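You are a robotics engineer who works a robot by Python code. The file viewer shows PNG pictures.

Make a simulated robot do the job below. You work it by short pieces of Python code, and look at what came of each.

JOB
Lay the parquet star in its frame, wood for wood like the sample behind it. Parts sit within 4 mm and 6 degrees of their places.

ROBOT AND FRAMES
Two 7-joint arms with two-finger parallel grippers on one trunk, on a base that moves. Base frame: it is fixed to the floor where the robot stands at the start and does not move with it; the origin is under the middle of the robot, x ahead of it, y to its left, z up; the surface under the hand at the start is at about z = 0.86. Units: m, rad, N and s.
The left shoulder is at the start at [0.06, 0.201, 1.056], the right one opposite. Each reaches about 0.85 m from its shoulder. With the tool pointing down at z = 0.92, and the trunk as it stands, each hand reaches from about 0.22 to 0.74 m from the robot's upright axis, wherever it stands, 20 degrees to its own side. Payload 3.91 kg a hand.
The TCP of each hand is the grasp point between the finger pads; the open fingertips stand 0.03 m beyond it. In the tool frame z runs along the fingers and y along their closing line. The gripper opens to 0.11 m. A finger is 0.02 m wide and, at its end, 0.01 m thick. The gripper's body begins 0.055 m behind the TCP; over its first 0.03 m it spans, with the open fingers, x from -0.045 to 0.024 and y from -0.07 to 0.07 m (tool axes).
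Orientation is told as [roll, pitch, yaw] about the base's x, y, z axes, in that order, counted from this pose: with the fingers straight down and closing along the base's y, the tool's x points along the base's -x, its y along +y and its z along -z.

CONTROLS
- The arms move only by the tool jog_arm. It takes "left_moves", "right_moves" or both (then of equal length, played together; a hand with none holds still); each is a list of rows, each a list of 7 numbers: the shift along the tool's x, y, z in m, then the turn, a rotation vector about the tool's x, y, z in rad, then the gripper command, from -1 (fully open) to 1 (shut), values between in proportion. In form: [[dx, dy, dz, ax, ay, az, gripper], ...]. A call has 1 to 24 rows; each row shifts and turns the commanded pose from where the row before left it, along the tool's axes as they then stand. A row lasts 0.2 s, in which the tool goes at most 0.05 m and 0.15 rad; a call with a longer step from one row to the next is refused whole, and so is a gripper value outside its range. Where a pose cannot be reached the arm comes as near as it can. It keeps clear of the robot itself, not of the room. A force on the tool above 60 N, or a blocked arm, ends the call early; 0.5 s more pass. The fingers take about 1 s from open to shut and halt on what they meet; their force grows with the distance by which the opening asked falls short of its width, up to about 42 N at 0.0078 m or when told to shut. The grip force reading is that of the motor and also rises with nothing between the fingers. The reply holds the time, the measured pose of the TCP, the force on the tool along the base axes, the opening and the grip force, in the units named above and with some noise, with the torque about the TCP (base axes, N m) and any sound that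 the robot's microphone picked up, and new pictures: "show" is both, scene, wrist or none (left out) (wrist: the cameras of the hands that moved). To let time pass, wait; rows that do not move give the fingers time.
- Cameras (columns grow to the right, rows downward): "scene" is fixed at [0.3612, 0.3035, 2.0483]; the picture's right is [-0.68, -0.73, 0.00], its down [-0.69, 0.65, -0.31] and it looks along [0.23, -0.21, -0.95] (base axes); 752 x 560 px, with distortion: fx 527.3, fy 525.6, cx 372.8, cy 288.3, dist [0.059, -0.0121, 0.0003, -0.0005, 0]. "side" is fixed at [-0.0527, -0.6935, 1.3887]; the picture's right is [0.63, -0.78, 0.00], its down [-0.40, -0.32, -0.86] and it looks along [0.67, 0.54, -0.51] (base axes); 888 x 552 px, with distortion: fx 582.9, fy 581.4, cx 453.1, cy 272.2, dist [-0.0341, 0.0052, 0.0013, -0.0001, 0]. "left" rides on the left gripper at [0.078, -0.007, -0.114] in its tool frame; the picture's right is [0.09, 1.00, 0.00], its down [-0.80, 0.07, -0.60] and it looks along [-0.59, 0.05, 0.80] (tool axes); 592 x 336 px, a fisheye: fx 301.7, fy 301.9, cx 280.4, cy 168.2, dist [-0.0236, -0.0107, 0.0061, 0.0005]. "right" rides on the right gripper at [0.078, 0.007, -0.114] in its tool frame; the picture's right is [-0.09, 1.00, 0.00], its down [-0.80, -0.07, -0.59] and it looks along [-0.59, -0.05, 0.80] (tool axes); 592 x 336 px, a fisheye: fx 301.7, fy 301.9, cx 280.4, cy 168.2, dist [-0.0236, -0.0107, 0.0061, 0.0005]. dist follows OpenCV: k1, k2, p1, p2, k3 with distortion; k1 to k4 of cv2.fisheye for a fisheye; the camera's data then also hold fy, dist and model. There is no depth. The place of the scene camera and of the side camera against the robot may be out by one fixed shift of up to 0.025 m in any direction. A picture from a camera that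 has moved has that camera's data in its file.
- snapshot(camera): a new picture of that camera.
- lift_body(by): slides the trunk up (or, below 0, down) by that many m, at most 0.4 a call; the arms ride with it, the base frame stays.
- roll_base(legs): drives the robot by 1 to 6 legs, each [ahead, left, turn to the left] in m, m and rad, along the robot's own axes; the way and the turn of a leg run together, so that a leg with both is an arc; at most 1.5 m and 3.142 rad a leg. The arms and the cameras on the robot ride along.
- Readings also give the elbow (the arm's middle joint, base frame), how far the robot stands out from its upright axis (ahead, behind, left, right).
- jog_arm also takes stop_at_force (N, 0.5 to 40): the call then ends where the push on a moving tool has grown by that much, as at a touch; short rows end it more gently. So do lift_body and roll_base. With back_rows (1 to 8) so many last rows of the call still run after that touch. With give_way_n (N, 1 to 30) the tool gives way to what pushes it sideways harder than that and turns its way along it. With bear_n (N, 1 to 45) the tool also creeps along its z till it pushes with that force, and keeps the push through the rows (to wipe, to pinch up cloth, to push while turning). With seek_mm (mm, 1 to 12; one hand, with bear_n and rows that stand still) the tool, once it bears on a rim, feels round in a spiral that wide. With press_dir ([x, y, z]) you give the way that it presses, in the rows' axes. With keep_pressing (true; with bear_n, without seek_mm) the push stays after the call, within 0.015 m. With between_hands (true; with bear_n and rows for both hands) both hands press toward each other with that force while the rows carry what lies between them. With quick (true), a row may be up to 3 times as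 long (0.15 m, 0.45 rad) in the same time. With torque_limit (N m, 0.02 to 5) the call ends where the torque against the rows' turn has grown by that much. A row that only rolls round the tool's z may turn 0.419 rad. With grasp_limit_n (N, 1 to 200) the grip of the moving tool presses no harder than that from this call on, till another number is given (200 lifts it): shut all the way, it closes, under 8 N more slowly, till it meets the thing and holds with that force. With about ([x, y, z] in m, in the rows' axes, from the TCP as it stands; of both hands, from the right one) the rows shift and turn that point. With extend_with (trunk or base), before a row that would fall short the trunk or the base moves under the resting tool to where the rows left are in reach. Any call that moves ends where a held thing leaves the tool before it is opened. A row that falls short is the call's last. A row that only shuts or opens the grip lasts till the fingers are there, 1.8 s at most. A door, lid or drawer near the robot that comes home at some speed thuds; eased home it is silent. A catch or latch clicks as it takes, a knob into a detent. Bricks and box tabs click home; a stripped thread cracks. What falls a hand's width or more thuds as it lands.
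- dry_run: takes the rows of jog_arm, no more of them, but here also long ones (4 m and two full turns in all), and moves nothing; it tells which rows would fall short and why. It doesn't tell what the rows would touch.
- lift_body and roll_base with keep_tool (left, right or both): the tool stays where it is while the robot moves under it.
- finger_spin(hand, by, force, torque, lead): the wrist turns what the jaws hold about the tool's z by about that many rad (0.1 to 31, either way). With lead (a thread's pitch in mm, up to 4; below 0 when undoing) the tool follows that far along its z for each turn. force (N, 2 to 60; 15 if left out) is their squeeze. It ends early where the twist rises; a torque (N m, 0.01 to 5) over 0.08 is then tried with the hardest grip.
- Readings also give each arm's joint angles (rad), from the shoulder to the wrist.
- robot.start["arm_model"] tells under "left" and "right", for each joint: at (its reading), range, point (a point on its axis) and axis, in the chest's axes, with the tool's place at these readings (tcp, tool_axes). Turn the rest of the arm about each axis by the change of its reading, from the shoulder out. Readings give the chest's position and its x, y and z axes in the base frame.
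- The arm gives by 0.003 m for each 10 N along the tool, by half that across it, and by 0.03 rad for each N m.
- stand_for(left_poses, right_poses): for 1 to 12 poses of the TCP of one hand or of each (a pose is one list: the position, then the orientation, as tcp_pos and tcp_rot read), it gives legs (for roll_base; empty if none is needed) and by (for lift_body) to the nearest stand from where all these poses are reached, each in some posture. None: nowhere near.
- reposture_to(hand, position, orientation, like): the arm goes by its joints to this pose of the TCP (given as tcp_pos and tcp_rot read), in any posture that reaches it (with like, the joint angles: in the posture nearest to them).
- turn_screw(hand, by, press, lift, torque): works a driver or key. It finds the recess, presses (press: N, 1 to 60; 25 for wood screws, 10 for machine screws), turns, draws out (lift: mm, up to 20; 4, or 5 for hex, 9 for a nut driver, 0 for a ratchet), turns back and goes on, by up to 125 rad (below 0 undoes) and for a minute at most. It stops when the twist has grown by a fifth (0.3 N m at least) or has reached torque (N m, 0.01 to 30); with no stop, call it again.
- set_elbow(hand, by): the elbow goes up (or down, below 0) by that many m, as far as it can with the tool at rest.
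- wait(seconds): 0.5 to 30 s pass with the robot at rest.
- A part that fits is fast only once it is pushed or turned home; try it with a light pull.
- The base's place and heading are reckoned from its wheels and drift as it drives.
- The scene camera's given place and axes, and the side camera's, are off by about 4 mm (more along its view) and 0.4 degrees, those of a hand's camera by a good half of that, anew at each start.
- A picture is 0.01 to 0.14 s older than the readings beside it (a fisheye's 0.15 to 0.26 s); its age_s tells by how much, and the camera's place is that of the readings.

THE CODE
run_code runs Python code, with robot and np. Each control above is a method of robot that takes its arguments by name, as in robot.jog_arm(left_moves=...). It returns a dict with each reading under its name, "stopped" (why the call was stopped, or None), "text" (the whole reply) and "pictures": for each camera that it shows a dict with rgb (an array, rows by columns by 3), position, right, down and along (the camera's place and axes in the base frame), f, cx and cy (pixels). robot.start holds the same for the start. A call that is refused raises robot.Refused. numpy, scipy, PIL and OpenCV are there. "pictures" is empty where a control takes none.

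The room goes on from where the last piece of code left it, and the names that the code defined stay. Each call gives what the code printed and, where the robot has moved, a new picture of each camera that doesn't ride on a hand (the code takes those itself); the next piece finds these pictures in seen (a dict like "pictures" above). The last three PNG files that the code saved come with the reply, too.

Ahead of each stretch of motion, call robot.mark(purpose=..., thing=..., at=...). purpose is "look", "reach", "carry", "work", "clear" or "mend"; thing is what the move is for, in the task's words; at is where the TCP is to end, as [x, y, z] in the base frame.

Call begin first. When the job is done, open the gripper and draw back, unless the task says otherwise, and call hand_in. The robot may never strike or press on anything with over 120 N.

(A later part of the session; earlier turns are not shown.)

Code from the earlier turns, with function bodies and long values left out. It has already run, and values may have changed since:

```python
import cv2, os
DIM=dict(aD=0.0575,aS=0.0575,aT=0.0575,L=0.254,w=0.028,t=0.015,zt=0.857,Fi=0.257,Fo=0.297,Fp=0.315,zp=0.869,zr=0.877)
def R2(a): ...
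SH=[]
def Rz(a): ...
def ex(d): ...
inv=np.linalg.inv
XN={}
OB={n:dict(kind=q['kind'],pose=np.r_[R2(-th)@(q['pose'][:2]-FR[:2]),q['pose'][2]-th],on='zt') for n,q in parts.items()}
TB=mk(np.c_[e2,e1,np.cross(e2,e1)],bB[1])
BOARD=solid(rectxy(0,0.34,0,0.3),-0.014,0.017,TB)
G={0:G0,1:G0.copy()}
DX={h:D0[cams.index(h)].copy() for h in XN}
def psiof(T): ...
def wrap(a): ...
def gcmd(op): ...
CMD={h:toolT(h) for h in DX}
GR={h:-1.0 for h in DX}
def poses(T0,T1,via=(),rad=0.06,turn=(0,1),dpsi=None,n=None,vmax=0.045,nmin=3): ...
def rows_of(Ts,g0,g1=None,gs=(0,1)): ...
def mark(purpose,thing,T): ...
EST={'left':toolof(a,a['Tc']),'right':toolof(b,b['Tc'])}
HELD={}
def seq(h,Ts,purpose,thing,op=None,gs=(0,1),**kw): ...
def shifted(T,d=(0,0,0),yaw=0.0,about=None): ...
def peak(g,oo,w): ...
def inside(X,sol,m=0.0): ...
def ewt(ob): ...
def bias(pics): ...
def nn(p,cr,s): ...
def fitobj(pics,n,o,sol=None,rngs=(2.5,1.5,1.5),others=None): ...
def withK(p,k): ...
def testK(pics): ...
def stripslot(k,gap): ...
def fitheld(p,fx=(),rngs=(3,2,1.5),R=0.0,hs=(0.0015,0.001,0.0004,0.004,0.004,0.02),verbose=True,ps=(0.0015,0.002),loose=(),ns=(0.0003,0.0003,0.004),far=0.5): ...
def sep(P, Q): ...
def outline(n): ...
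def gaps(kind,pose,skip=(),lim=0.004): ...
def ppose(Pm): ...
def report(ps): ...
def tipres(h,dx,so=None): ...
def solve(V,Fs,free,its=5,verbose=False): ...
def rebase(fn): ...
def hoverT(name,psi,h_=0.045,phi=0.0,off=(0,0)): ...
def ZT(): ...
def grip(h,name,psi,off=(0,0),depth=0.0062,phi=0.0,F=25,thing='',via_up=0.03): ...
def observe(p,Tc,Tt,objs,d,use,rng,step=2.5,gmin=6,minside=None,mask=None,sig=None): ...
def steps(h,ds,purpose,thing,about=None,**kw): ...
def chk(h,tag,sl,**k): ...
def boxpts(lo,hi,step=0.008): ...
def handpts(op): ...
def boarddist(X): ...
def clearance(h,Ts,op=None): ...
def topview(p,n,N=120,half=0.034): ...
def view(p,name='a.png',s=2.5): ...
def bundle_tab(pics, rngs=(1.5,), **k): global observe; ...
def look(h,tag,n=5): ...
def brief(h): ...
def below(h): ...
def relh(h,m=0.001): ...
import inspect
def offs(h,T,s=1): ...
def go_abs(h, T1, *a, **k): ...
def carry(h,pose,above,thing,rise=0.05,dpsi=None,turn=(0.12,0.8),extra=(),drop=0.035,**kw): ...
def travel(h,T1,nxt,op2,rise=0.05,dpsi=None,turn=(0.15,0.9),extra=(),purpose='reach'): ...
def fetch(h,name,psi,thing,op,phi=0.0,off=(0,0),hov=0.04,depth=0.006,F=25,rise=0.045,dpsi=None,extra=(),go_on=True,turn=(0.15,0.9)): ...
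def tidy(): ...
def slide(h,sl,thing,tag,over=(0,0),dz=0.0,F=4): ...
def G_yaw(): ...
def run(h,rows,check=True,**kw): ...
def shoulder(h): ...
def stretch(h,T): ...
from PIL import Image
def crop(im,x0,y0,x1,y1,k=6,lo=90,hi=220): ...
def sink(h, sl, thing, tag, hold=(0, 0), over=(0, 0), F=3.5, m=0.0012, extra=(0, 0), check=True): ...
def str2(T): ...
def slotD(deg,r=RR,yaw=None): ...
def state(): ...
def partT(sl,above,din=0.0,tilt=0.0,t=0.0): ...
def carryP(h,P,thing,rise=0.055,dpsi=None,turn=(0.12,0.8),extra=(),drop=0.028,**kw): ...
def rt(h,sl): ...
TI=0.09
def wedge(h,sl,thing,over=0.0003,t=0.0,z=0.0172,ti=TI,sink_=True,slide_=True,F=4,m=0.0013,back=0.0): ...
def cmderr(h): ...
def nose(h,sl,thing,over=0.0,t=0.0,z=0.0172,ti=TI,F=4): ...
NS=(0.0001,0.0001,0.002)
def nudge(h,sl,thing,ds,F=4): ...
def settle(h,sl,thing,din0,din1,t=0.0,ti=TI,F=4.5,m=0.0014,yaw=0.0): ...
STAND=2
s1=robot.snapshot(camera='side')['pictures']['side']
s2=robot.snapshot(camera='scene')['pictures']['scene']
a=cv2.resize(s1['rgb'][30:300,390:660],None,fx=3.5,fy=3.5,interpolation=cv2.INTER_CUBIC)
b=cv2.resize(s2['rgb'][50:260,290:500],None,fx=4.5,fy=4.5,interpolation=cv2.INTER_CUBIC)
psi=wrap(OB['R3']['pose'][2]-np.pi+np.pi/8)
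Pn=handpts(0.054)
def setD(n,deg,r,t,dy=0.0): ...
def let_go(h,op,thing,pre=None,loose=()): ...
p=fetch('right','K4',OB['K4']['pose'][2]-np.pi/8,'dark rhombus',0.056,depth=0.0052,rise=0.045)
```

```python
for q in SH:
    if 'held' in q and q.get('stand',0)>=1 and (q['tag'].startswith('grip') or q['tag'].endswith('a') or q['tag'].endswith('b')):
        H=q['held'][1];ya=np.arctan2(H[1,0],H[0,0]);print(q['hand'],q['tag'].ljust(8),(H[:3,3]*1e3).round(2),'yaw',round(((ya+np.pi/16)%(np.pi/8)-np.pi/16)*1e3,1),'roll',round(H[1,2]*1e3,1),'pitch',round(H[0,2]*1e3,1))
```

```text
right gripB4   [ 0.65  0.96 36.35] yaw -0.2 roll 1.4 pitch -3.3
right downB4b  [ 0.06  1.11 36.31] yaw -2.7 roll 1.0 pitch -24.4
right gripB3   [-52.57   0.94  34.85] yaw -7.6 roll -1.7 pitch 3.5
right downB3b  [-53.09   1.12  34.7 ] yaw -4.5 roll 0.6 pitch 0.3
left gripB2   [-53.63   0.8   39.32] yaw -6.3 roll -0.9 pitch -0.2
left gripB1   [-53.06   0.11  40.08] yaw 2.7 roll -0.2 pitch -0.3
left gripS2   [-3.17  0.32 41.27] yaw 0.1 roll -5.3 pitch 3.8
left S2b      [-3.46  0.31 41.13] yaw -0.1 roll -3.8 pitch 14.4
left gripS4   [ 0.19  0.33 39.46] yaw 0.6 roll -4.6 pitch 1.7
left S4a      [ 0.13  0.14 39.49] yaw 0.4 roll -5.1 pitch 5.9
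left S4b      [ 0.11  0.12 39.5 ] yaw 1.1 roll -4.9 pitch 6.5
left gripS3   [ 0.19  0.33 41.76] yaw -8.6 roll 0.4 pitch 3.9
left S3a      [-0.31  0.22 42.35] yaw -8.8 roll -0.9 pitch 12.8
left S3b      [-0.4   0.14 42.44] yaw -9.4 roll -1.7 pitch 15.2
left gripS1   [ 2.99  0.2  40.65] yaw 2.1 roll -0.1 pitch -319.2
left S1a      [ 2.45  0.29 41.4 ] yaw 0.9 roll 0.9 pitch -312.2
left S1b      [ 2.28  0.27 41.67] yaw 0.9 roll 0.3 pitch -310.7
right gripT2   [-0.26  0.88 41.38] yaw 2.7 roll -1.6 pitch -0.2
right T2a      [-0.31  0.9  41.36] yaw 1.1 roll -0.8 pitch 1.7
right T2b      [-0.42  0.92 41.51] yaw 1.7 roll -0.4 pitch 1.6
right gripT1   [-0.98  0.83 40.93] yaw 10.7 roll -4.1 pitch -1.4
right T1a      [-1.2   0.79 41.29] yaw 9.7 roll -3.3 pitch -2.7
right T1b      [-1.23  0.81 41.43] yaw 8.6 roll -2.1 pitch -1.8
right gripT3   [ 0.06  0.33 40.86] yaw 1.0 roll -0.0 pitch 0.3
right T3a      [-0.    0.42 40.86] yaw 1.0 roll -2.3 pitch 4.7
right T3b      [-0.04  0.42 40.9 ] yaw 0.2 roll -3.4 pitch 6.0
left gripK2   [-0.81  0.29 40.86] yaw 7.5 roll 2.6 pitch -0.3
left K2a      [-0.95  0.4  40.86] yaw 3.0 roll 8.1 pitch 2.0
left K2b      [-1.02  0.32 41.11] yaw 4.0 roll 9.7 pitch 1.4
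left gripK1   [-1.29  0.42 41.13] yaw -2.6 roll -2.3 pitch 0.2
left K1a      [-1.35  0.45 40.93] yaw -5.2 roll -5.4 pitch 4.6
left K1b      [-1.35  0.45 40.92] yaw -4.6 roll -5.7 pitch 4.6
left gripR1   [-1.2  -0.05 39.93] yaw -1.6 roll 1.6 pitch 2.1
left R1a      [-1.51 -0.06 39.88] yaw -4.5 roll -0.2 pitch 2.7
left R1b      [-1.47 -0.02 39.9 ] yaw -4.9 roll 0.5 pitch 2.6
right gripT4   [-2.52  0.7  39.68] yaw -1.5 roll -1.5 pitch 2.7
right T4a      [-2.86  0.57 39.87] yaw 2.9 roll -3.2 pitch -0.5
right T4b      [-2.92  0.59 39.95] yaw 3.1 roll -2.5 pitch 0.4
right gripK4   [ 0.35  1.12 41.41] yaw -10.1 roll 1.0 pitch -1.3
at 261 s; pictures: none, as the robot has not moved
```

```python
H=HELD['right']['H'];H[1,3]=0.0008;H[:3,:3]=Rz(0.007)@H[:3,:3]
sl=slotD(202.5,yaw=22.5);P=partT(sl,0.0205,0.010,TI,0.0);print(np.degrees(psiof(P@inv(H))),relh('right'))
carryP('right',P,'dark rhombus',rise=0.06)
HA=(0.0005,0.00015,0.0004,0.006,0.006,0.004)
p=chk('right','K4a',sl,fx=False,R=0.005,hs=HA,ns=NS);rt('right',sl);cmderr('right');view(p)
```

```text
-0.08768971208582023 0.0056226860833927216
right t 266.3 F [0.6, -0.2, -0.4] op 0.0394 gf 22.9 q [-0.707, 0.838, -0.169, 1.93, -0.412, 0.527, 1.204] trunk 0.018
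K4a cam [-1.4  0.9 -0.5] [-3.6  2.6 -1.2] n 1771 med 0.35
  moved {'B4p': [-0.1, 0.0, -2.7], 'S3p': [0.2, -0.1, -0.0]}
  held d [ 0.26 -0.12  0.16] [-1.8  4.7 -5.5] sd [0.25 0.13 0.31 5.4  5.21 2.9 ] n 116
xy [8.79 4.46] mm yaw 9.0 mrad, 19.5 over floor, tilt [-72.8 -35.6]
  gaps {'S3p': 3.91, 'K2p': -1.28, 'K1p': -3.51, 'R1p': -3.07, 'T4p': 4.0} tool-aim [ 0.03  0.77 -0.8 ] [-0.9  5.5  3.6] tq [-0.04, 0.01, -0.01]
  out -9.83 side -0.76 mm, yaw 9.0, over floor 19.5, tilt out 81 side 5 F(out,side,z) [-0.1  0. ] -0.27
true-expected [ 0.   0.8 -0.8] [-0.9  5.5  3.6]
at 267 s; pictures: scene, side, a.png
```

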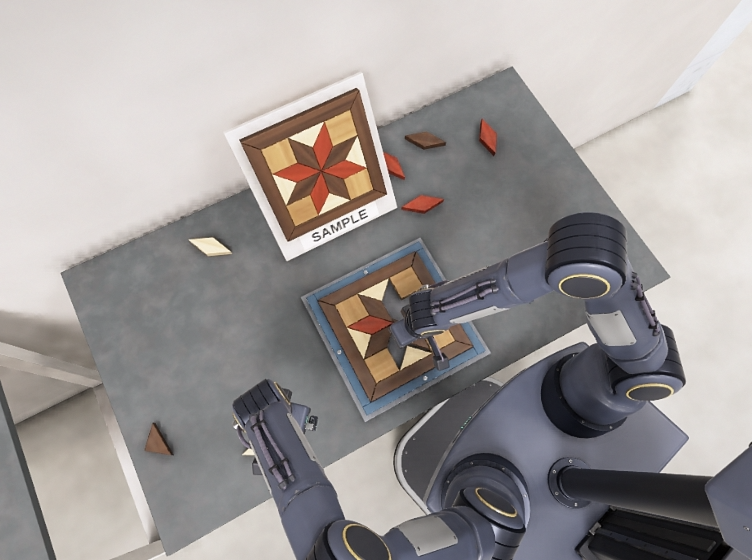

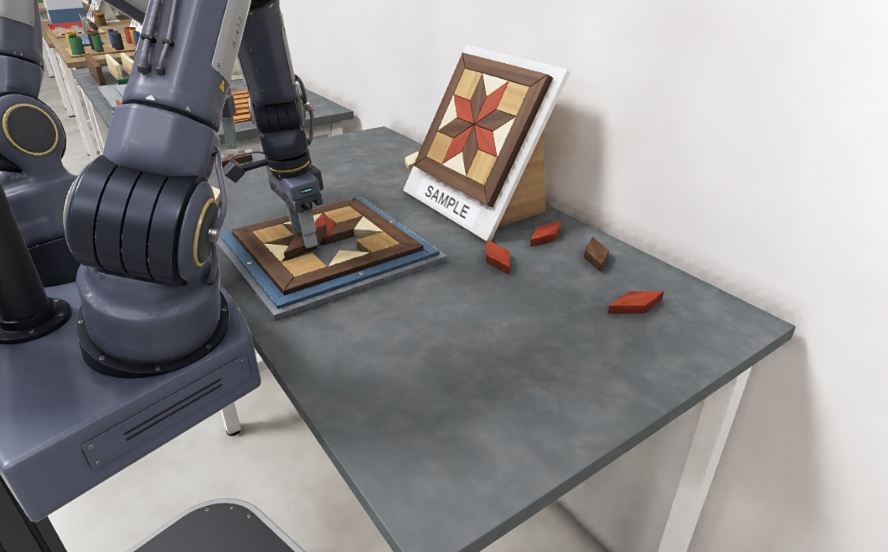

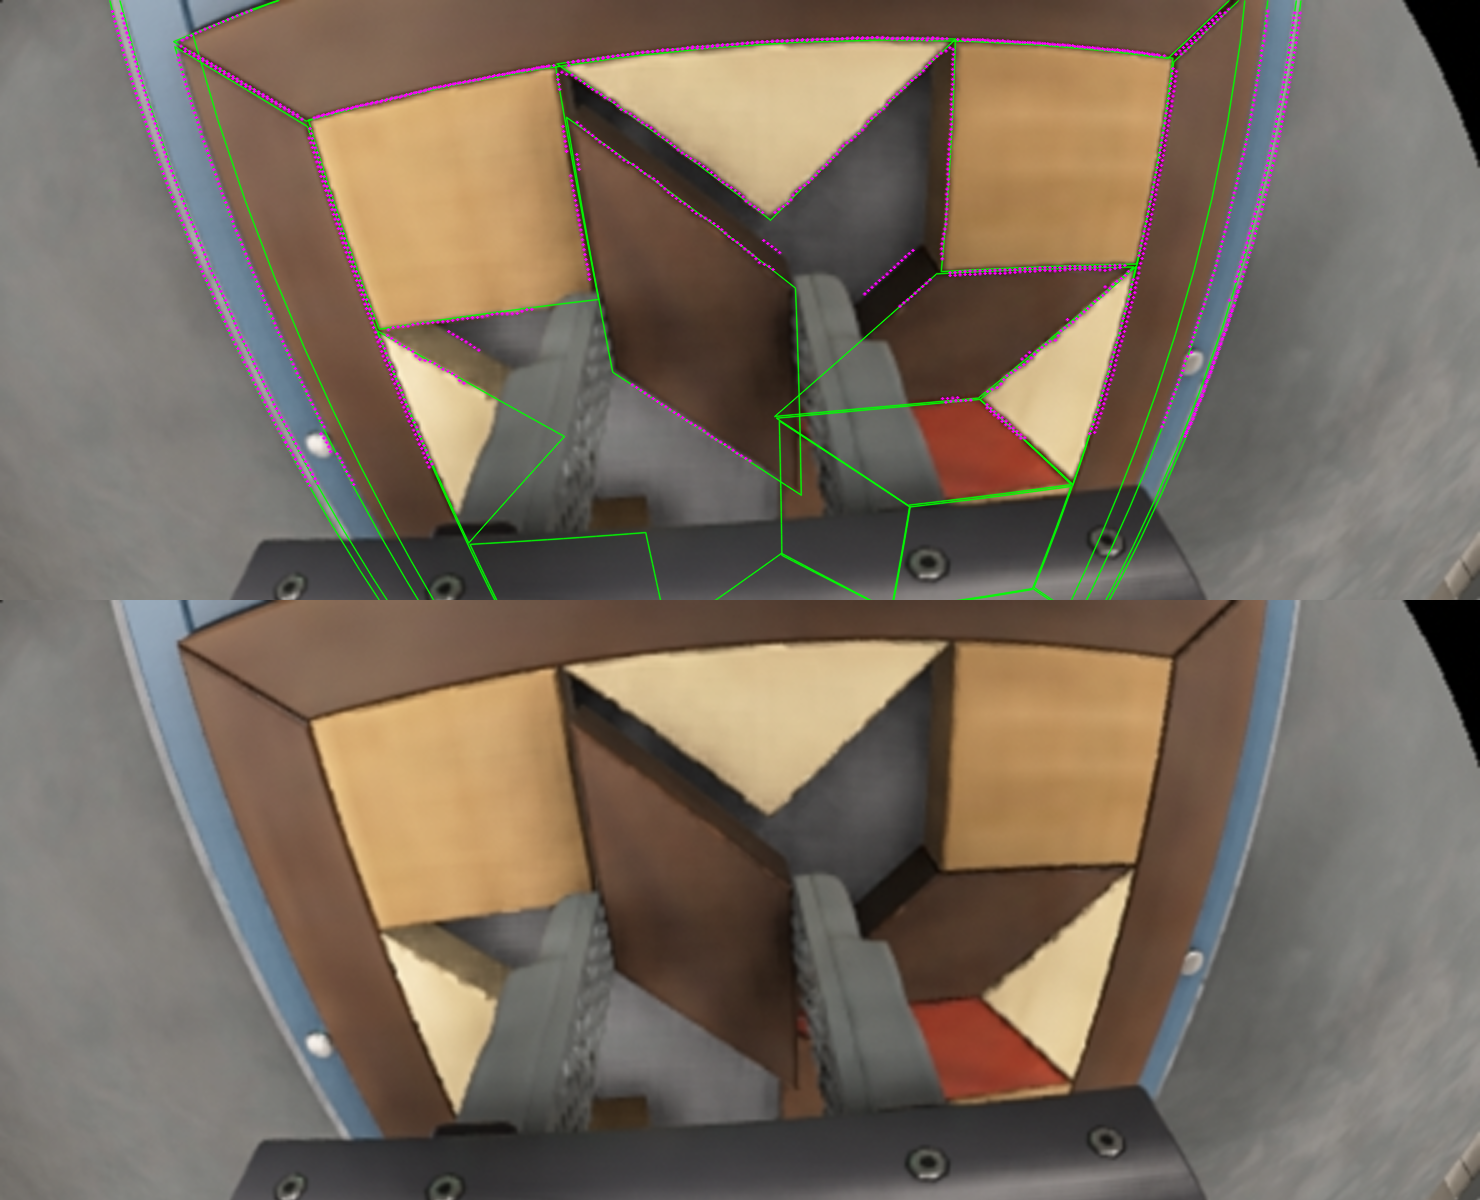

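```python
def nose_settle(h,sl,thing,din0=0.0002,din1=0.0006,t=0.0,z=0.0172,ti=TI,F=6,m=0.0014):
    Pm=EST[h]@HELD[h]['H'];a=np.arctan2(sl[1],sl[0]);d0=-(R2(-a)@(Pm[:2,3]-sl[:2]))[0];Hi=inv(HELD[h]['H']);z0=Pm[2,3]-DIM['zp'];z1=relh(h,m);zl=max(0.0112,z1+0.003)
    Ps=[partT(sl,z+(z0-z)*g,d0*f+din0*(1-f),ti,t) for f,g in ((0.92,0.35),(0.68,0.0),(0.33,0),(0.09,0),(0.0,0))]
    Ps+=[partT(sl,zz,din0+(din1-din0)*g,ti*f,t) for zz,f,g in ((0.0155,1,0.3),(0.0133,0.95,0.8),(zl,0.75,1),(zl+(z1-zl)*0.45,0.42,1),(zl+(z1-zl)*0.8,0.14,1),(z1,0,1))]
    r=seq(h,[EST[h].copy()]+[P@Hi for P in Ps],'carry',thing,stop_at_force=F);steps.aim=EST[h].copy();return r
nose_settle('right',sl,'dark rhombus',din0=0.0003,din1=0.0006)
HS=(0.0003,0.0001,0.0003,0.004,0.004,0.002)
p=chk('right','K4b',sl,fx=False,hs=HS,ns=NS,loose=['T4p','S3p']);rt('right',sl);view(p)
```

```text
right t 269.4 F [0.7, 0.7, 0.6] op 0.0394 gf 23.3 q [-0.637, 0.876, -0.106, 1.894, -0.405, 0.592, 1.196] trunk 0.018
K4b cam [-1.5  2.3 -0.1] [-2.8  4.3  1.1] n 1693 med 0.3
  moved {'S3p': [0.3, -0.9, 3.8], 'K1p': [0.1, 0.0, -0.3], 'T4p': [0.3, -0.3, 1.5]}
  held d [ 0.16 -0.01 -0.02] [ 0.  -0.8 -0.1] sd [0.14 0.09 0.23 3.62 3.54 1.63] n 112
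xy [1.19 0.09] mm yaw -3.9 mrad, 6.2 over floor, tilt [-5.6  1.6]
  gaps {'B3p': 1.05, 'S3p': 0.58, 'K2p': 2.24, 'K1p': 1.43, 'R1p': 1.89, 'T4p': 1.15} tool-aim [ 0.59 -0.08  0.24] [-1.5 -4.8 -4. ] tq [0.03, -0.02, 0.0]
  out -1.13 side 0.38 mm, yaw -3.9, over floor 6.2, tilt out 5 side -4 F(out,side,z) [ 0.1 -0.1] -0.59
at 270 s; pictures: scene, side, a.png
```

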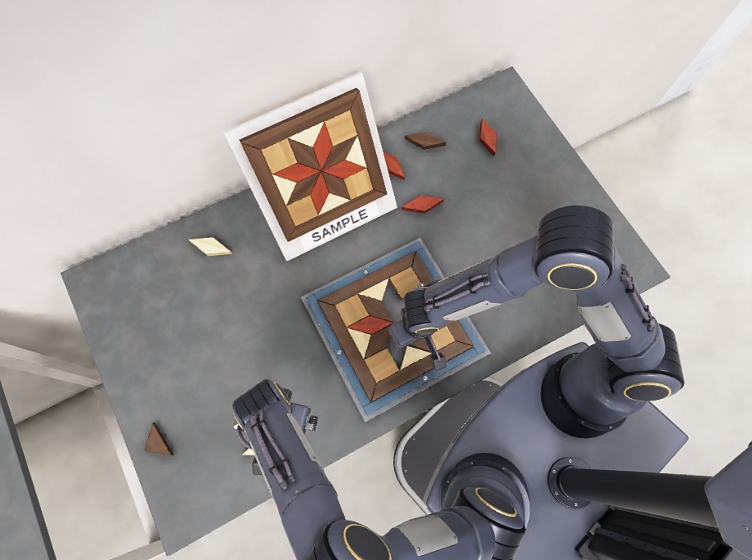

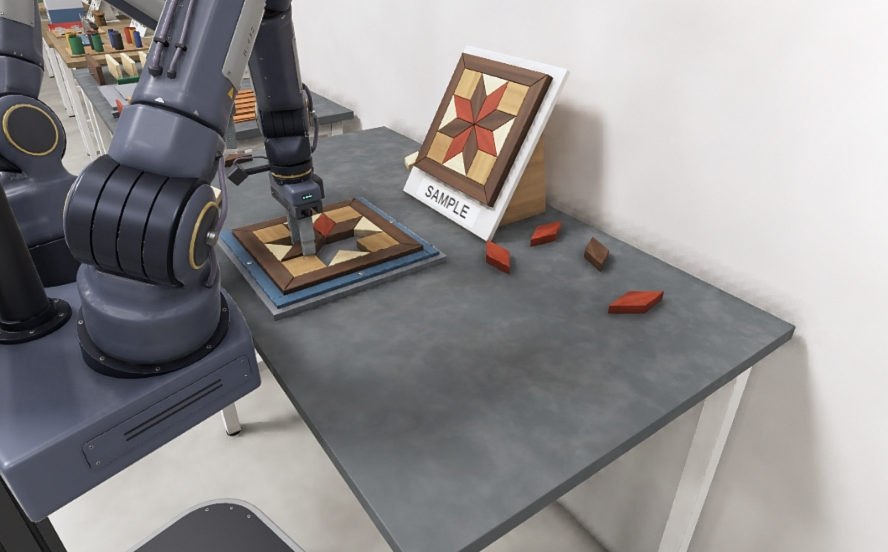

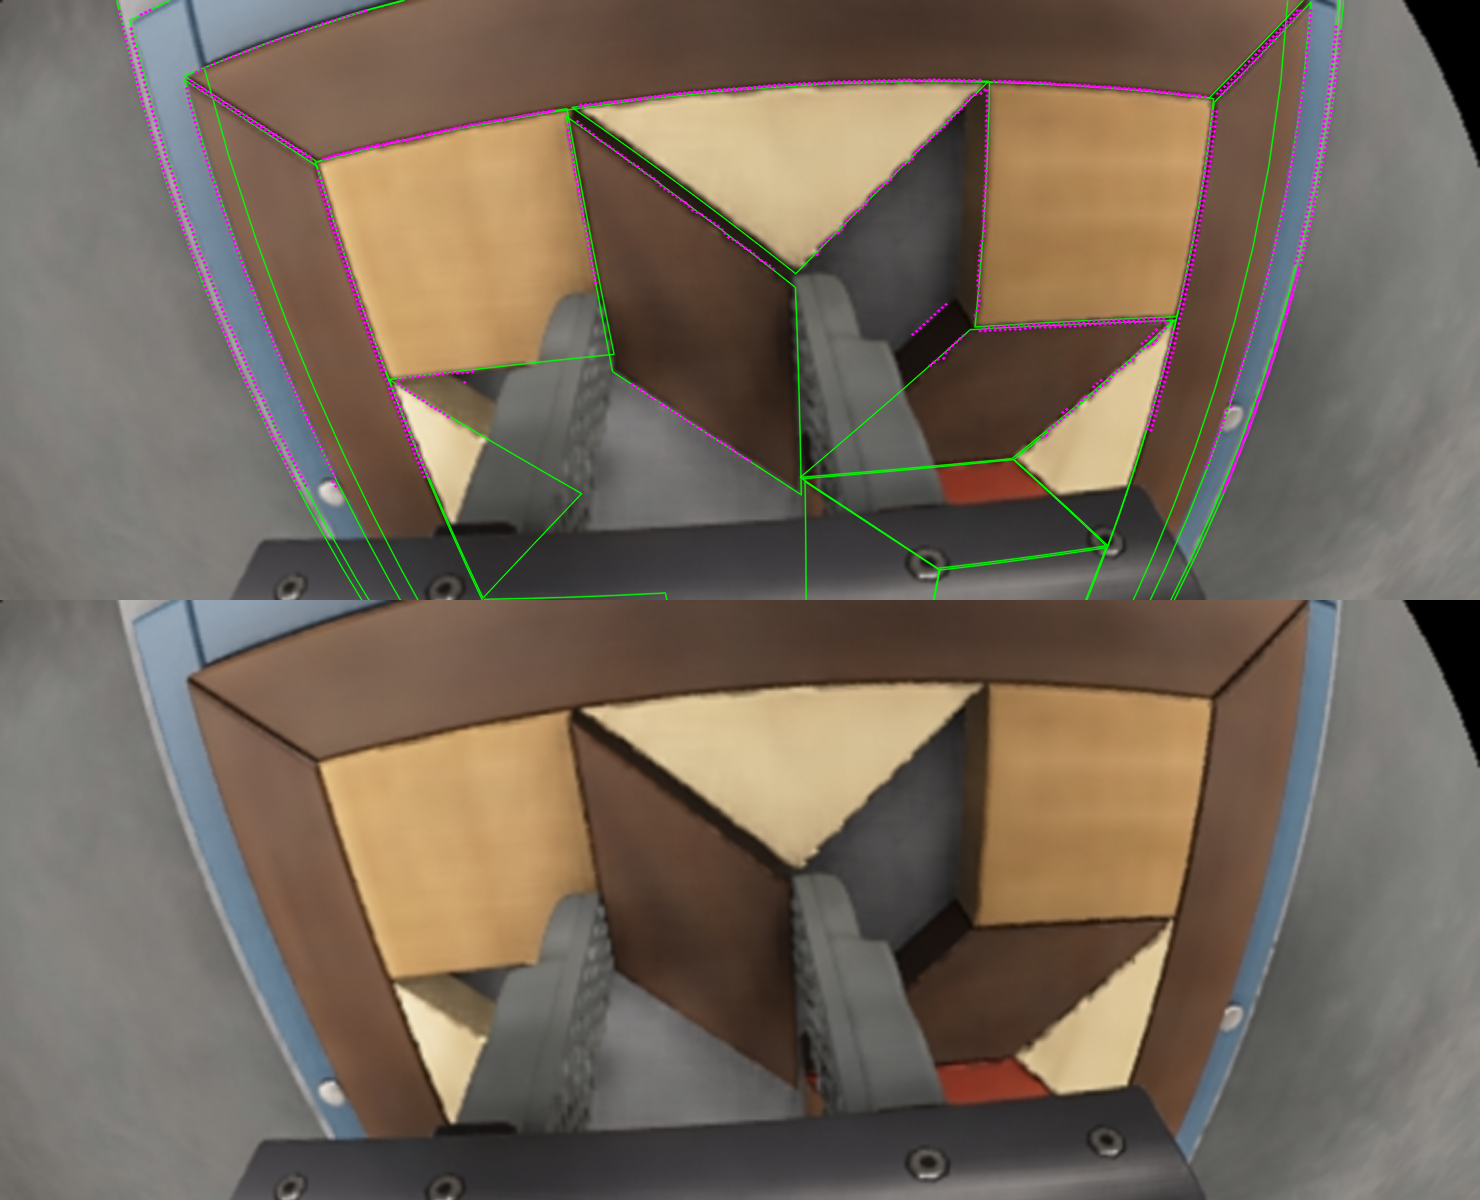

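```python
p=let_go('right',0.049,'dark rhombus',pre=(-1.1,-0.1,-0.4),loose=['T4p','S3p']);state();view(p)
psi=OB['K3']['pose'][2]-np.pi/8
for ph in (12,16,18,20,24):
    print(ph,round(stretch('right',hoverT('K3',psi,0.04,np.radians(ph))),3),round(stretch('right',hoverT('K3',psi,-0.004,np.radians(ph))),3))
```

```text
right t 271.0 F [0.5, -0.6, -0.5] op 0.0484 gf 0.0 q [-0.639, 0.876, -0.108, 1.895, -0.405, 0.592, 1.197] trunk 0.018
relK4p cam [0.5 0.8 0.3] [-3.1 -0.2 -0.1] n 1794 med 0.3
  moved {'S3p': [0.0, 0.6, 3.0], 'K4p': [1.6, 0.5, -3.8]}
S2p 71.39 -70.41 yaw -2.0 {'B4p': 1.03, 'B1p': -0.02, 'T2p': 1.44, 'T1p': 1.79}
S4p -71.21 71.35 yaw 3.1 {'B3p': 0.4, 'B2p': 0.41, 'T3p': 1.93, 'K1p': 1.16, 'T4p': 1.25}
S3p -70.96 -70.57 yaw 10.8 {'B4p': 0.67, 'B3p': -0.02, 'T1p': 1.07, 'T4p': 1.77, 'K4p': 0.28}
S1p 71.67 71.14 yaw -1.3 {'B2p': 0.84, 'B1p': -0.28, 'T2p': 1.01, 'T3p': 1.95, 'K2p': 0.15, 'R1p': 1.35}
T2p 79.67 0.71 yaw -9.0 {'B1p': -0.04, 'S2p': 1.44, 'S1p': 1.01, 'K2p': 0.02}
T1p -0.09 -78.92 yaw 3.9 {'B4p': 1.03, 'S2p': 1.79, 'S3p': 1.07}
T3p 0.27 79.75 yaw 3.7 {'B2p': 0.68, 'S4p': 1.93, 'S1p': 1.95, 'K1p': 0.93, 'R1p': 0.83}
K2p slot 22.5 r 55.70 t 0.40 yaw 0.0 {'B1p': -0.15, 'S1p': 0.15, 'T2p': 0.02, 'K1p': 2.63, 'R1p': 0.78, 'K4p': 2.01}
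K1p slot 112.5 r 53.88 t 0.05 yaw -3.8 {'B2p': 1.75, 'S4p': 1.16, 'T3p': 0.93, 'K2p': 2.63, 'R1p': 0.94, 'K4p': 1.19}
R1p slot 67.5 r 54.35 t -0.25 yaw -1.2 {'B2p': 1.65, 'S1p': 1.35, 'T3p': 0.83, 'K2p': 0.78, 'K1p': 0.94, 'K4p': 1.66}
T4p -79.44 0.47 yaw 0.9 {'B3p': 0.43, 'S4p': 1.25, 'S3p': 1.77, 'K4p': 1.01}
K4p slot -157.5 r 53.56 t 0.17 yaw -7.7 {'B3p': 1.42, 'S3p': 0.28, 'K2p': 2.01, 'K1p': 1.19, 'R1p': 1.66, 'T4p': 1.01}
12 0.652 0.652
16 0.638 0.638
18 0.631 0.632
20 0.624 0.625
24 0.611 0.613
at 272 s; pictures: scene, side, a.png
```

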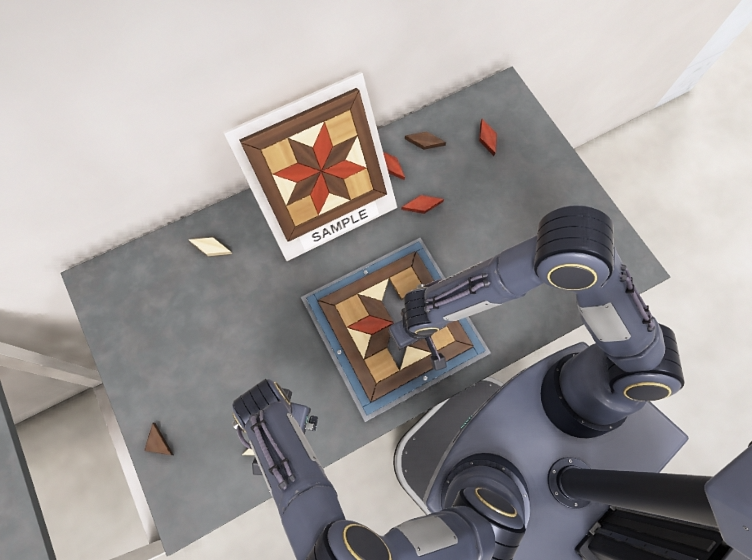

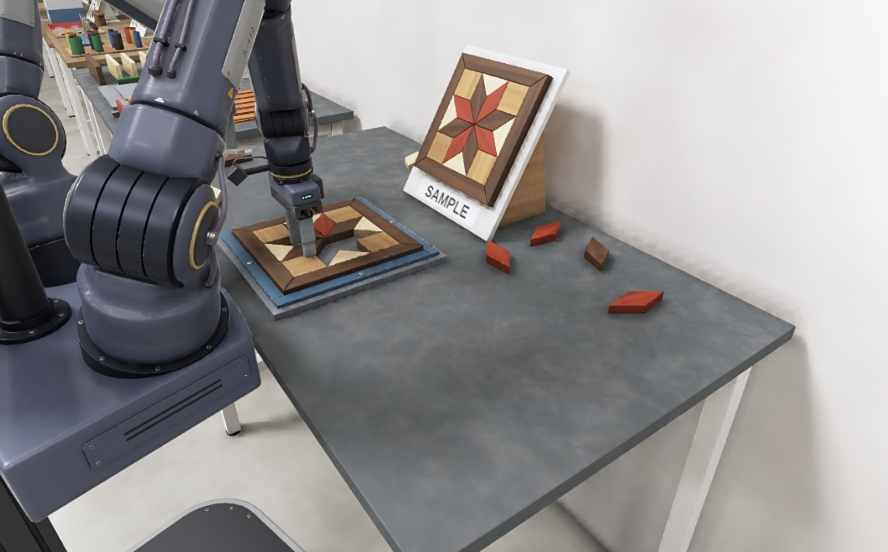

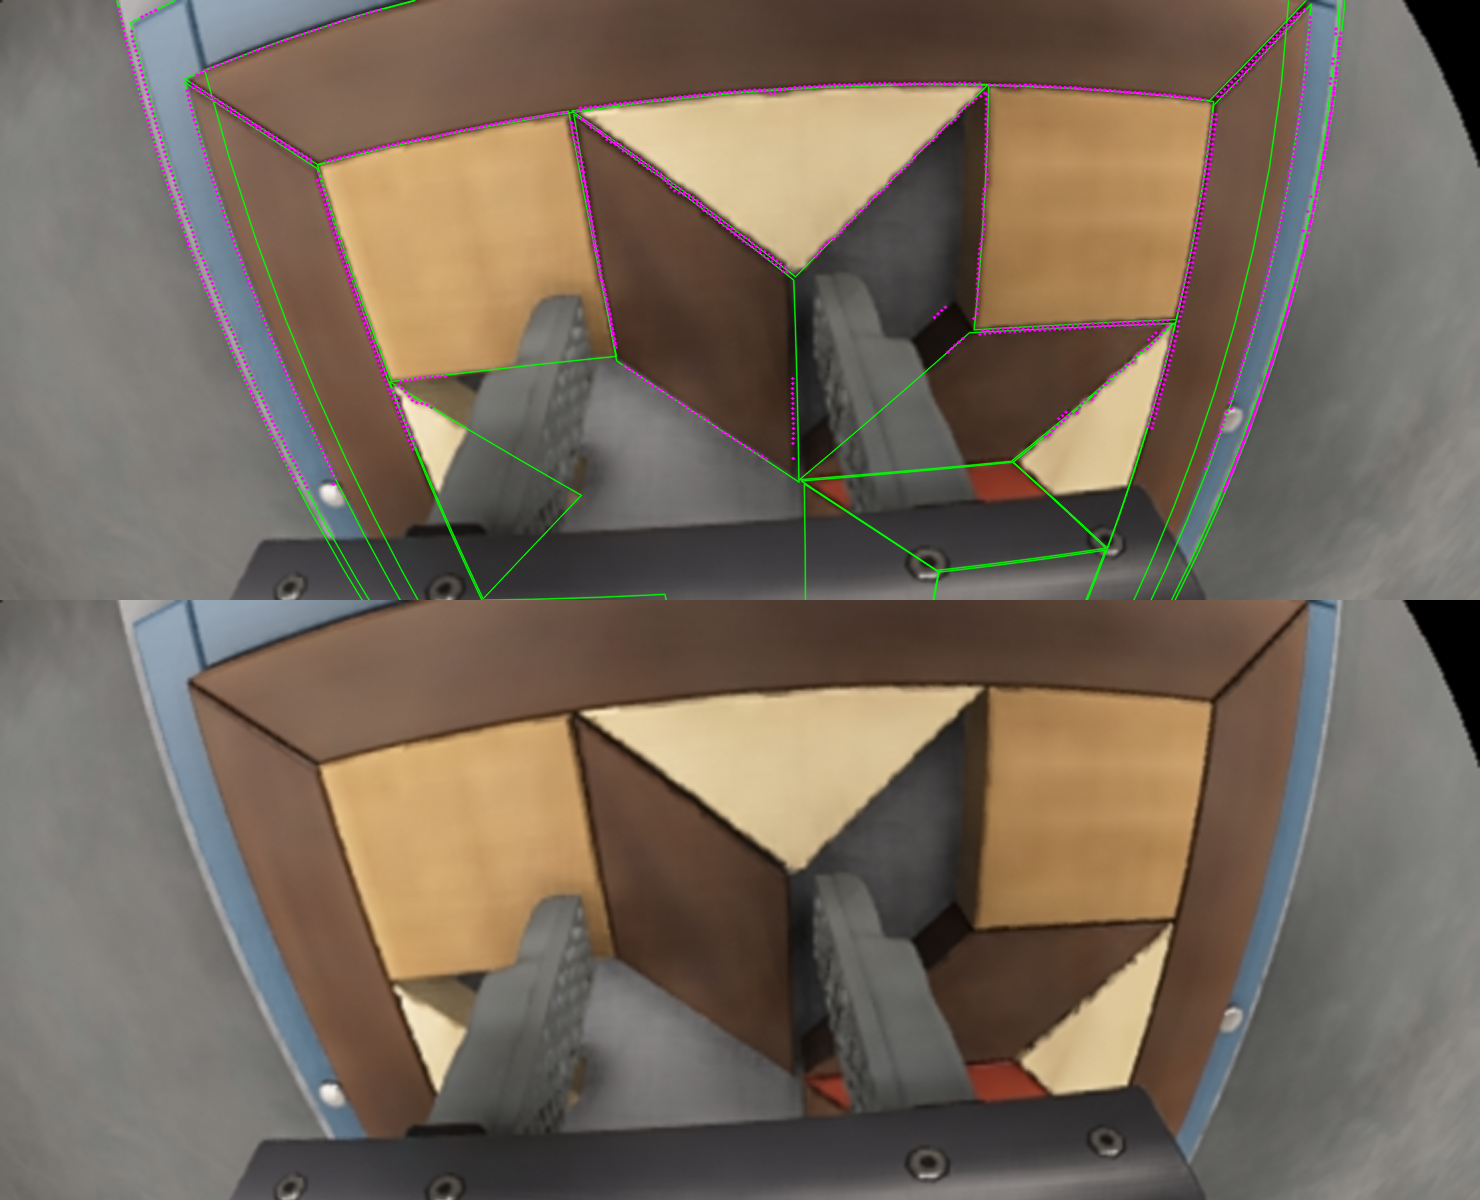

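```python
tidy();ph=np.radians(18);zc=CMD['right'][2,3]+0.04
A=EST['right'];B=hoverT('K3',psi,0.04,ph);Ts=poses(A,B,via=[A[:3,3]+[0,0,0.04],[0.17,-0.27,zc]],rad=0.035,turn=(0.15,0.8),vmax=0.042)
cl=clearance('right',Ts,0.056).min();print(cl,max(stretch('right',T) for T in Ts))
if cl>0.06:
    p=fetch('right','K3',psi,'dark rhombus',0.056,phi=ph,off=(0.001,0),depth=0.0036,F=30,rise=0.04,extra=[[0.17,-0.27,zc]],turn=(0.15,0.8));cmderr('right');view(p)
```

```text
0.09951309767078223 0.6311156874649851
right t 276.5 F [0.2, 0.9, -0.1] op 0.0556 gf 0.0 q [0.325, 1.23, 0.187, 0.454, -0.377, 1.105, -0.476] trunk 0.018
hovK3 cam [-0.7 -0.3  1.8] [-0.9  0.3 -0.8] n 344 med 0.27
  moved {'K3': [-0.0, -1.0, -2.9]}
right t 280.2 F [-0.3, 0.2, 0.5] op 0.0395 gf 23.8 q [0.349, 1.267, 0.175, 0.517, -0.379, 0.998, -0.464] trunk 0.018
gripK3 cam [-0.1  0.4  0.1] [-1.1  0.6 -0.9] n 314 med 0.14
  held d [0.06 0.07 0.09] [-0.1  0.1 -1.8] sd [0.24 0.24 0.35 3.08 2.66 3.62] n 160
tool-aim [-0.8  0.4 -0.7] moved by the grip: xy [-0.82  1.6 ] mm yaw -0.8 mrad, -11.3 over floor, tilt [0.5 1.6] tip in part [-0.09 -1.13 11.83] op 0.0395
true-expected [ 2.4 -0.8  0.7] [-2.9  3.2  0.1]
at 281 s; pictures: scene, side, a.png
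```

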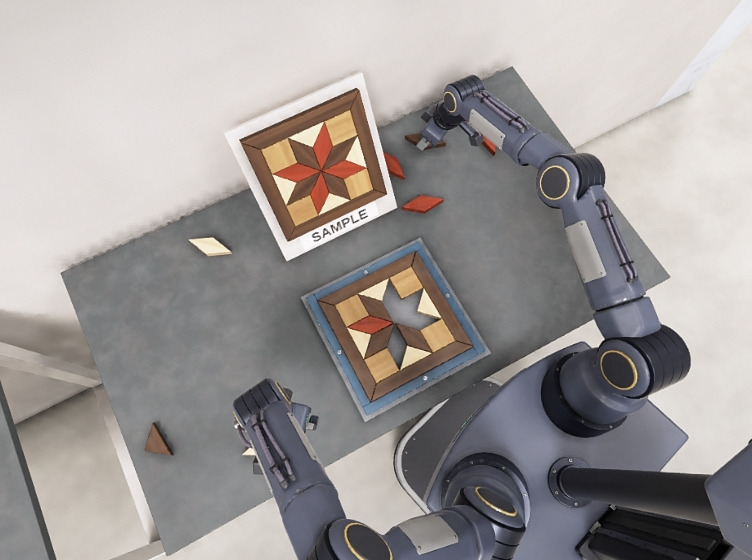

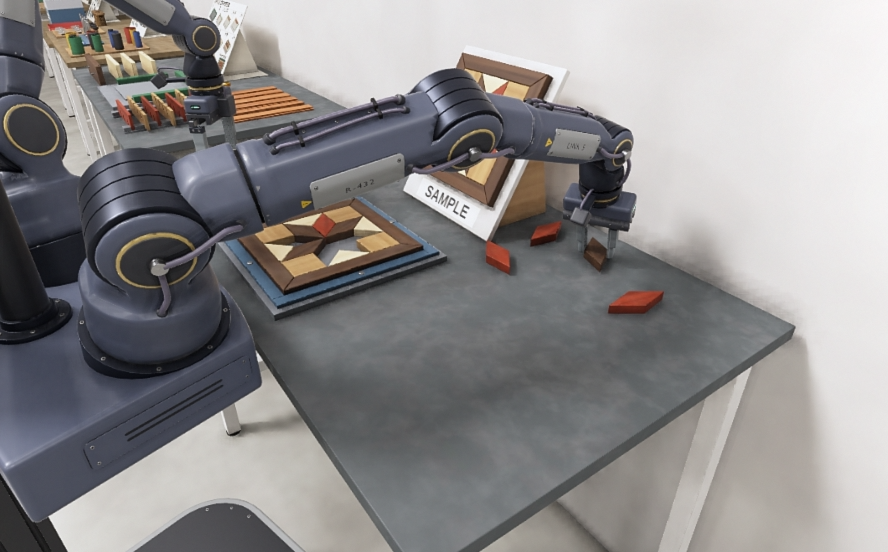

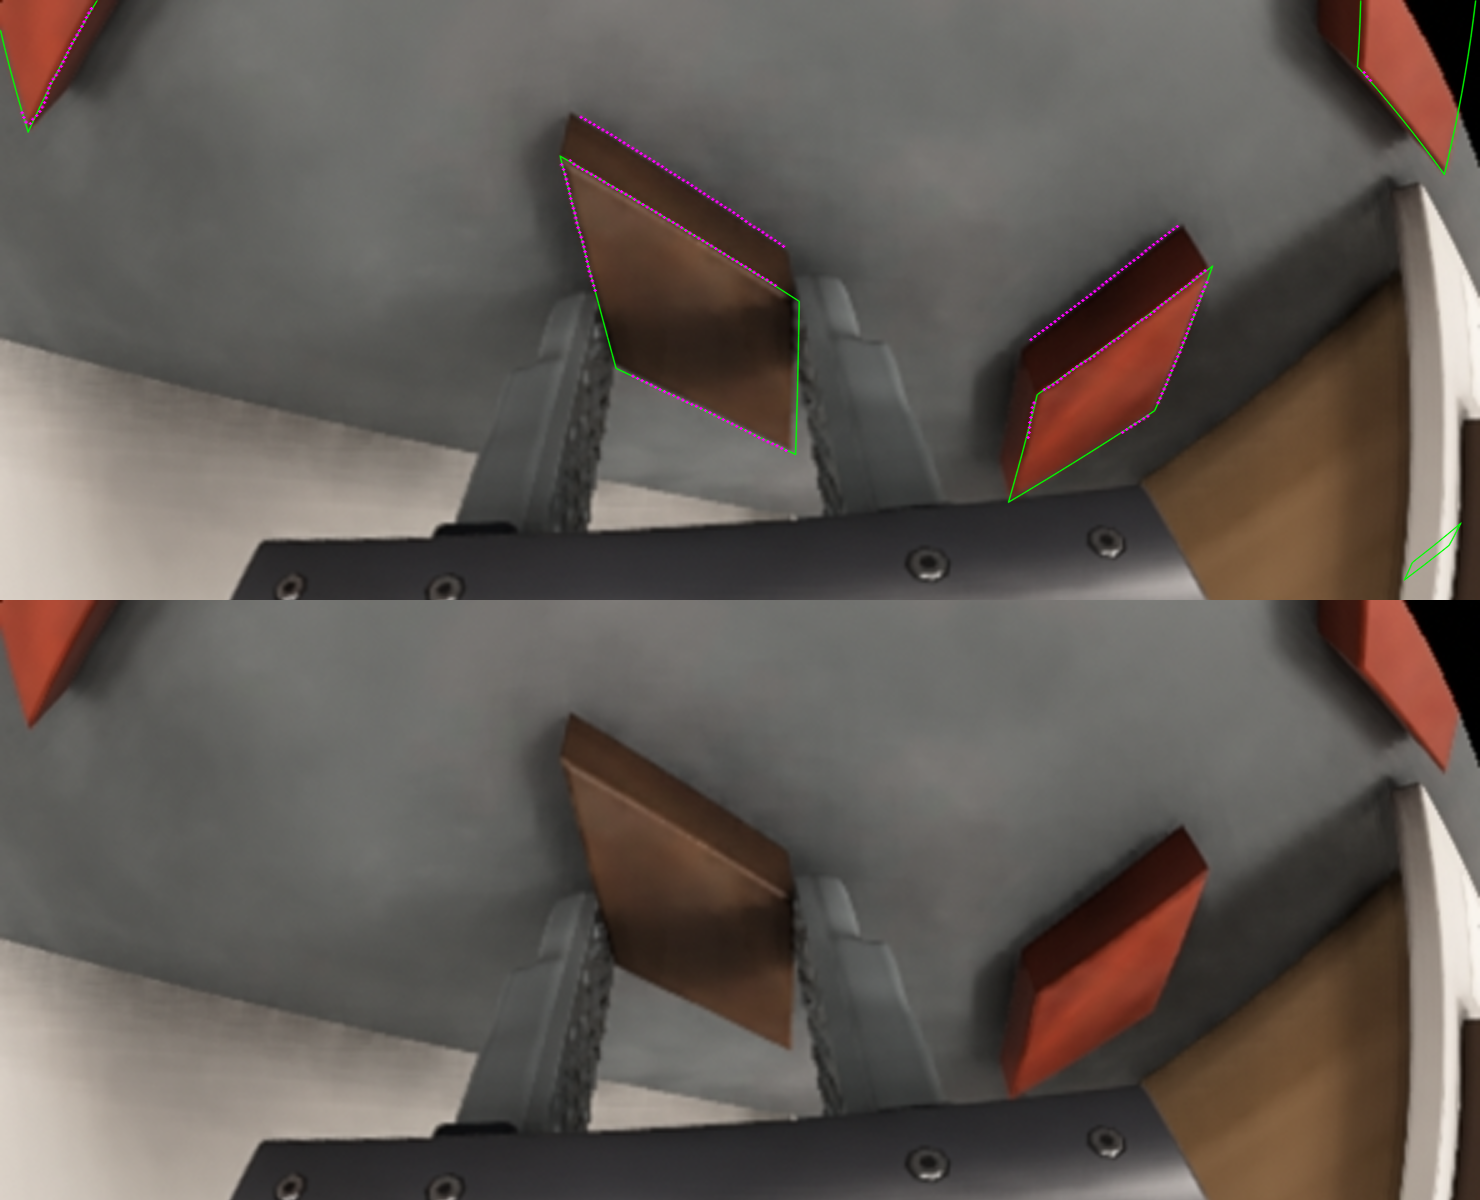

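```python
H=HELD['right']['H'];print(H[:3,3]*1e3);H[1,3]=0.00085
sl=slotD(292.5,yaw=112.5);P=partT(sl,0.0205,0.010,TI,0.0);T1=P@inv(H);print(np.degrees(psiof(T1)),relh('right'))
A=EST['right'];zc=CMD['right'][2,3]+0.06
Ts=poses(A,T1,via=[A[:3,3]+[0,0,0.06],[0.2,-0.27,zc],[*T1[:2,3],zc]],rad=[0.04,0.04,0.02],turn=(0.12,0.8),vmax=0.036);cl=clearance('right',Ts).min();print(cl)
if cl>0.05:
    carryP('right',P,'dark rhombus',rise=0.06,extra=[[0.2,-0.27,zc]])
    p=chk('right','K3a',sl,fx=False,R=0.005,hs=HA,ns=NS);rt('right',sl);cmderr('right');view(p)
```

```text
[ 3.96560813  1.0812076  41.14954498]
90.02300740712802 0.008246254401844101
0.07476255119491058
right t 285.4 F [0.8, 0.2, 0.4] op 0.0395 gf 23.3 q [0.086, 0.792, 0.372, 1.92, -0.56, 0.443, -0.642] trunk 0.018
K3a cam [ 0.   1.6 -0.7] [4.5 0.5 1.4] n 1923 med 0.3
  moved {'B3p': [-0.1, 0.1, -2.6], 'T1p': [0.1, -0.1, 0.2]}
  held d [ 0.   -0.03  0.01] [-4.6  1.2 -1.2] sd [0.26 0.16 0.27 5.03 4.18 3.01] n 97
xy [-3.26 10.71] mm yaw 7.9 mrad, 21.6 over floor, tilt [ 37.1 -89.4]
  gaps {'S2p': 3.85, 'K2p': -1.71, 'K1p': -2.39, 'R1p': -3.05, 'K4p': -2.69} tool-aim [0.53 1.18 1.02] [ 7.8 -1.7  4.9] tq [0.01, 0.04, -0.01]
  out -11.15 side 1.09 mm, yaw 7.9, over floor 21.6, tilt out 97 side 0 F(out,side,z) [-0.  -0.1] -0.29
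true-expected [0.5 1.2 1. ] [ 7.8 -1.7  4.9]
at 286 s; pictures: scene, side, a.png
```

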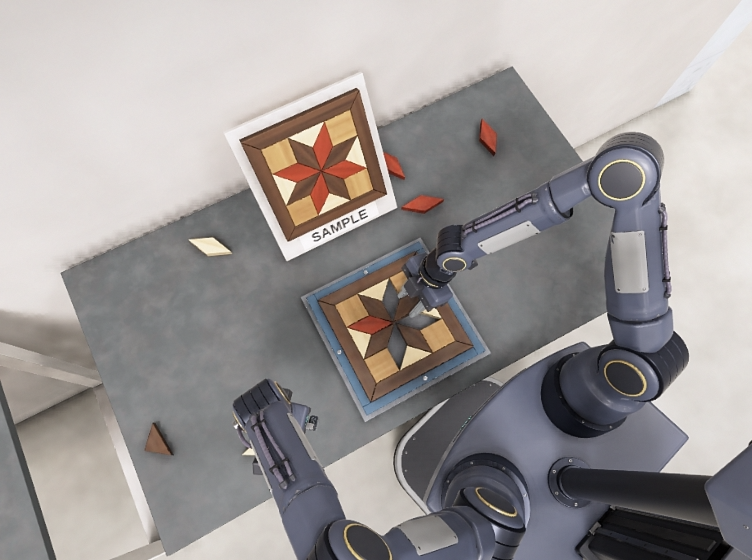

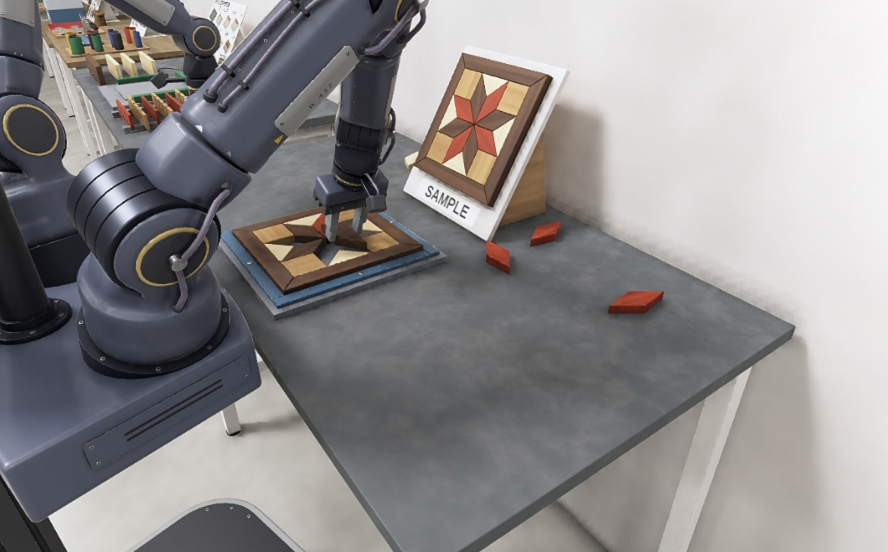

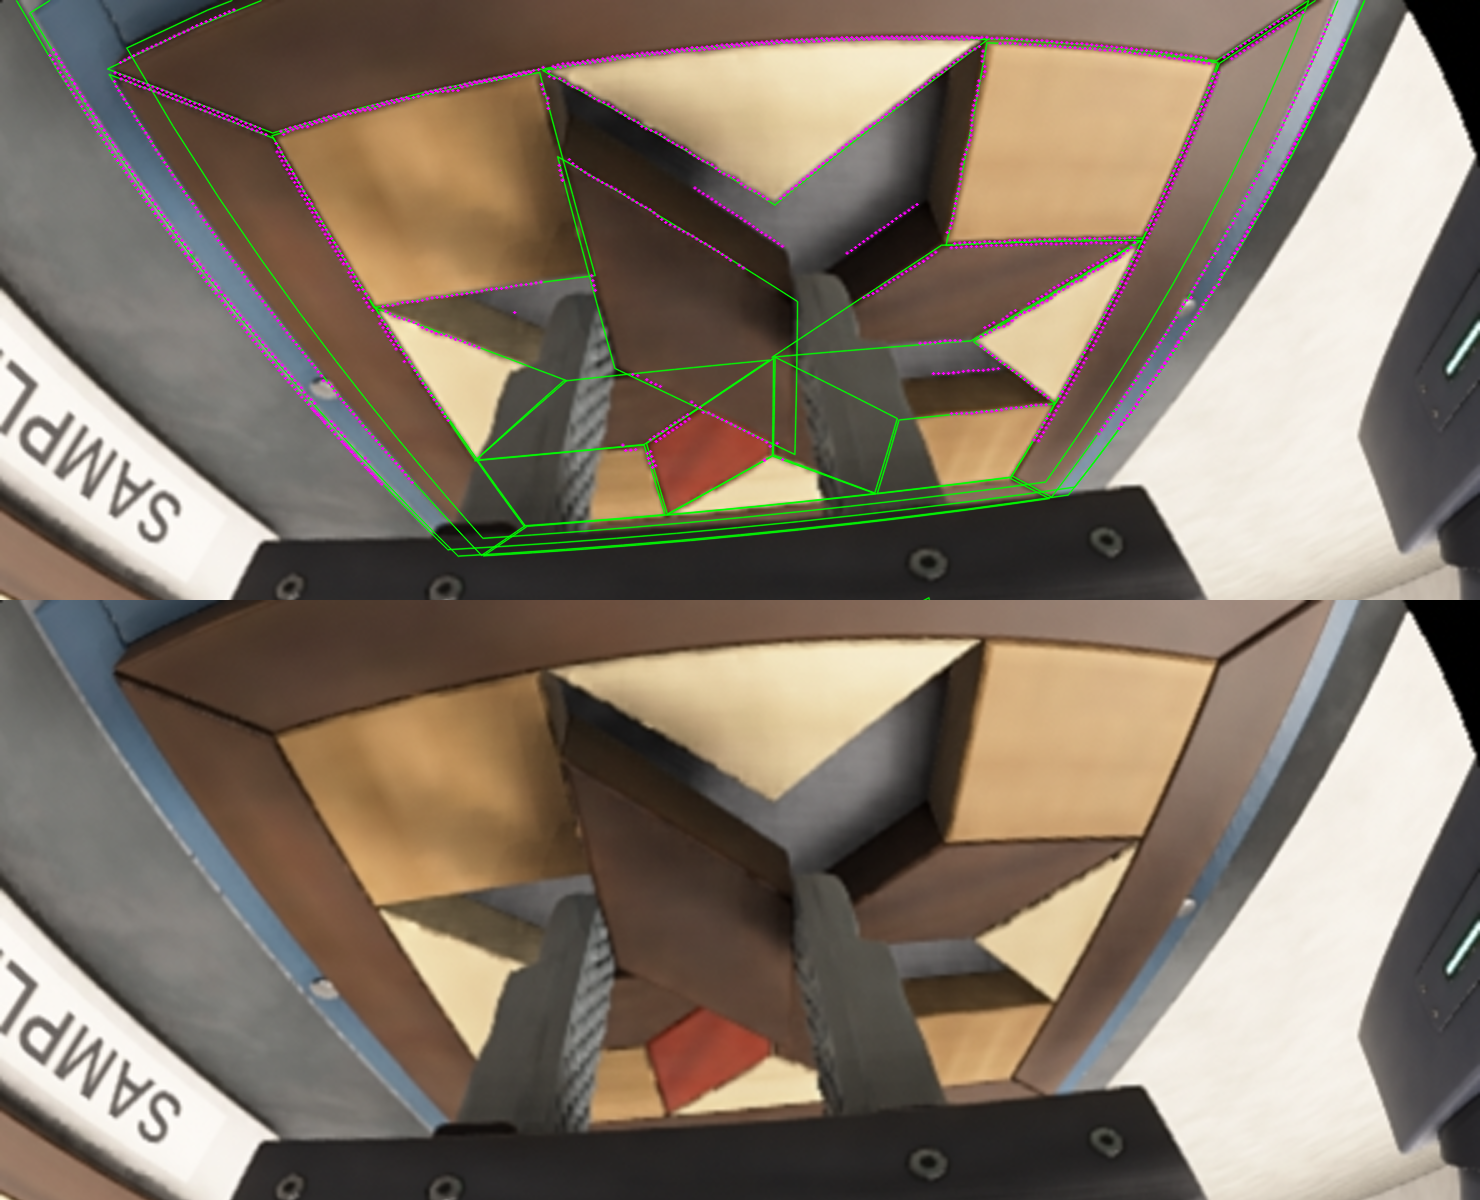

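```python
nose_settle('right',sl,'dark rhombus',din0=0.0001,din1=0.0002)
p=chk('right','K3b',sl,fx=False,hs=HS,ns=NS,loose=['T1p','S2p']);rt('right',sl);print(relh('right'));view(p)
```

```text
right t 288.4 F [0.8, 4.8, 0.1] op 0.0395 gf 23.2 q [0.0, 0.803, 0.284, 1.92, -0.653, 0.442, -0.534] trunk 0.018
K3b cam [ 0.9  0.6 -0.7] [3.  2.3 4. ] n 1747 med 0.34
  moved {'B3p': [-0.1, 0.1, -3.6], 'S2p': [0.1, -0.1, 7.2], 'T1p': [0.8, -0.2, -6.9]}
  held d [0.02 0.06 0.19] [1.5 0.4 0.9] sd [0.19 0.12 0.2  3.21 3.04 1.79] n 90
xy [0.99 1.32] mm yaw 0.4 mrad, 8.5 over floor, tilt [ 2. -9.]
  gaps {'B4p': 1.46, 'S2p': -0.04, 'T1p': 1.16, 'K2p': 1.93, 'K1p': 2.26, 'R1p': 2.06, 'K4p': 1.81} tool-aim [ 1.27  0.72 -0.13] [9.3 3.2 1.7] tq [0.14, -0.01, 0.14]
  out -0.84 side 1.42 mm, yaw 0.4, over floor 8.5, tilt out 9 side -2 F(out,side,z) [-5.2  1.4] 0.39
0.008113436728032199
at 289 s; pictures: scene, side, a.png
```

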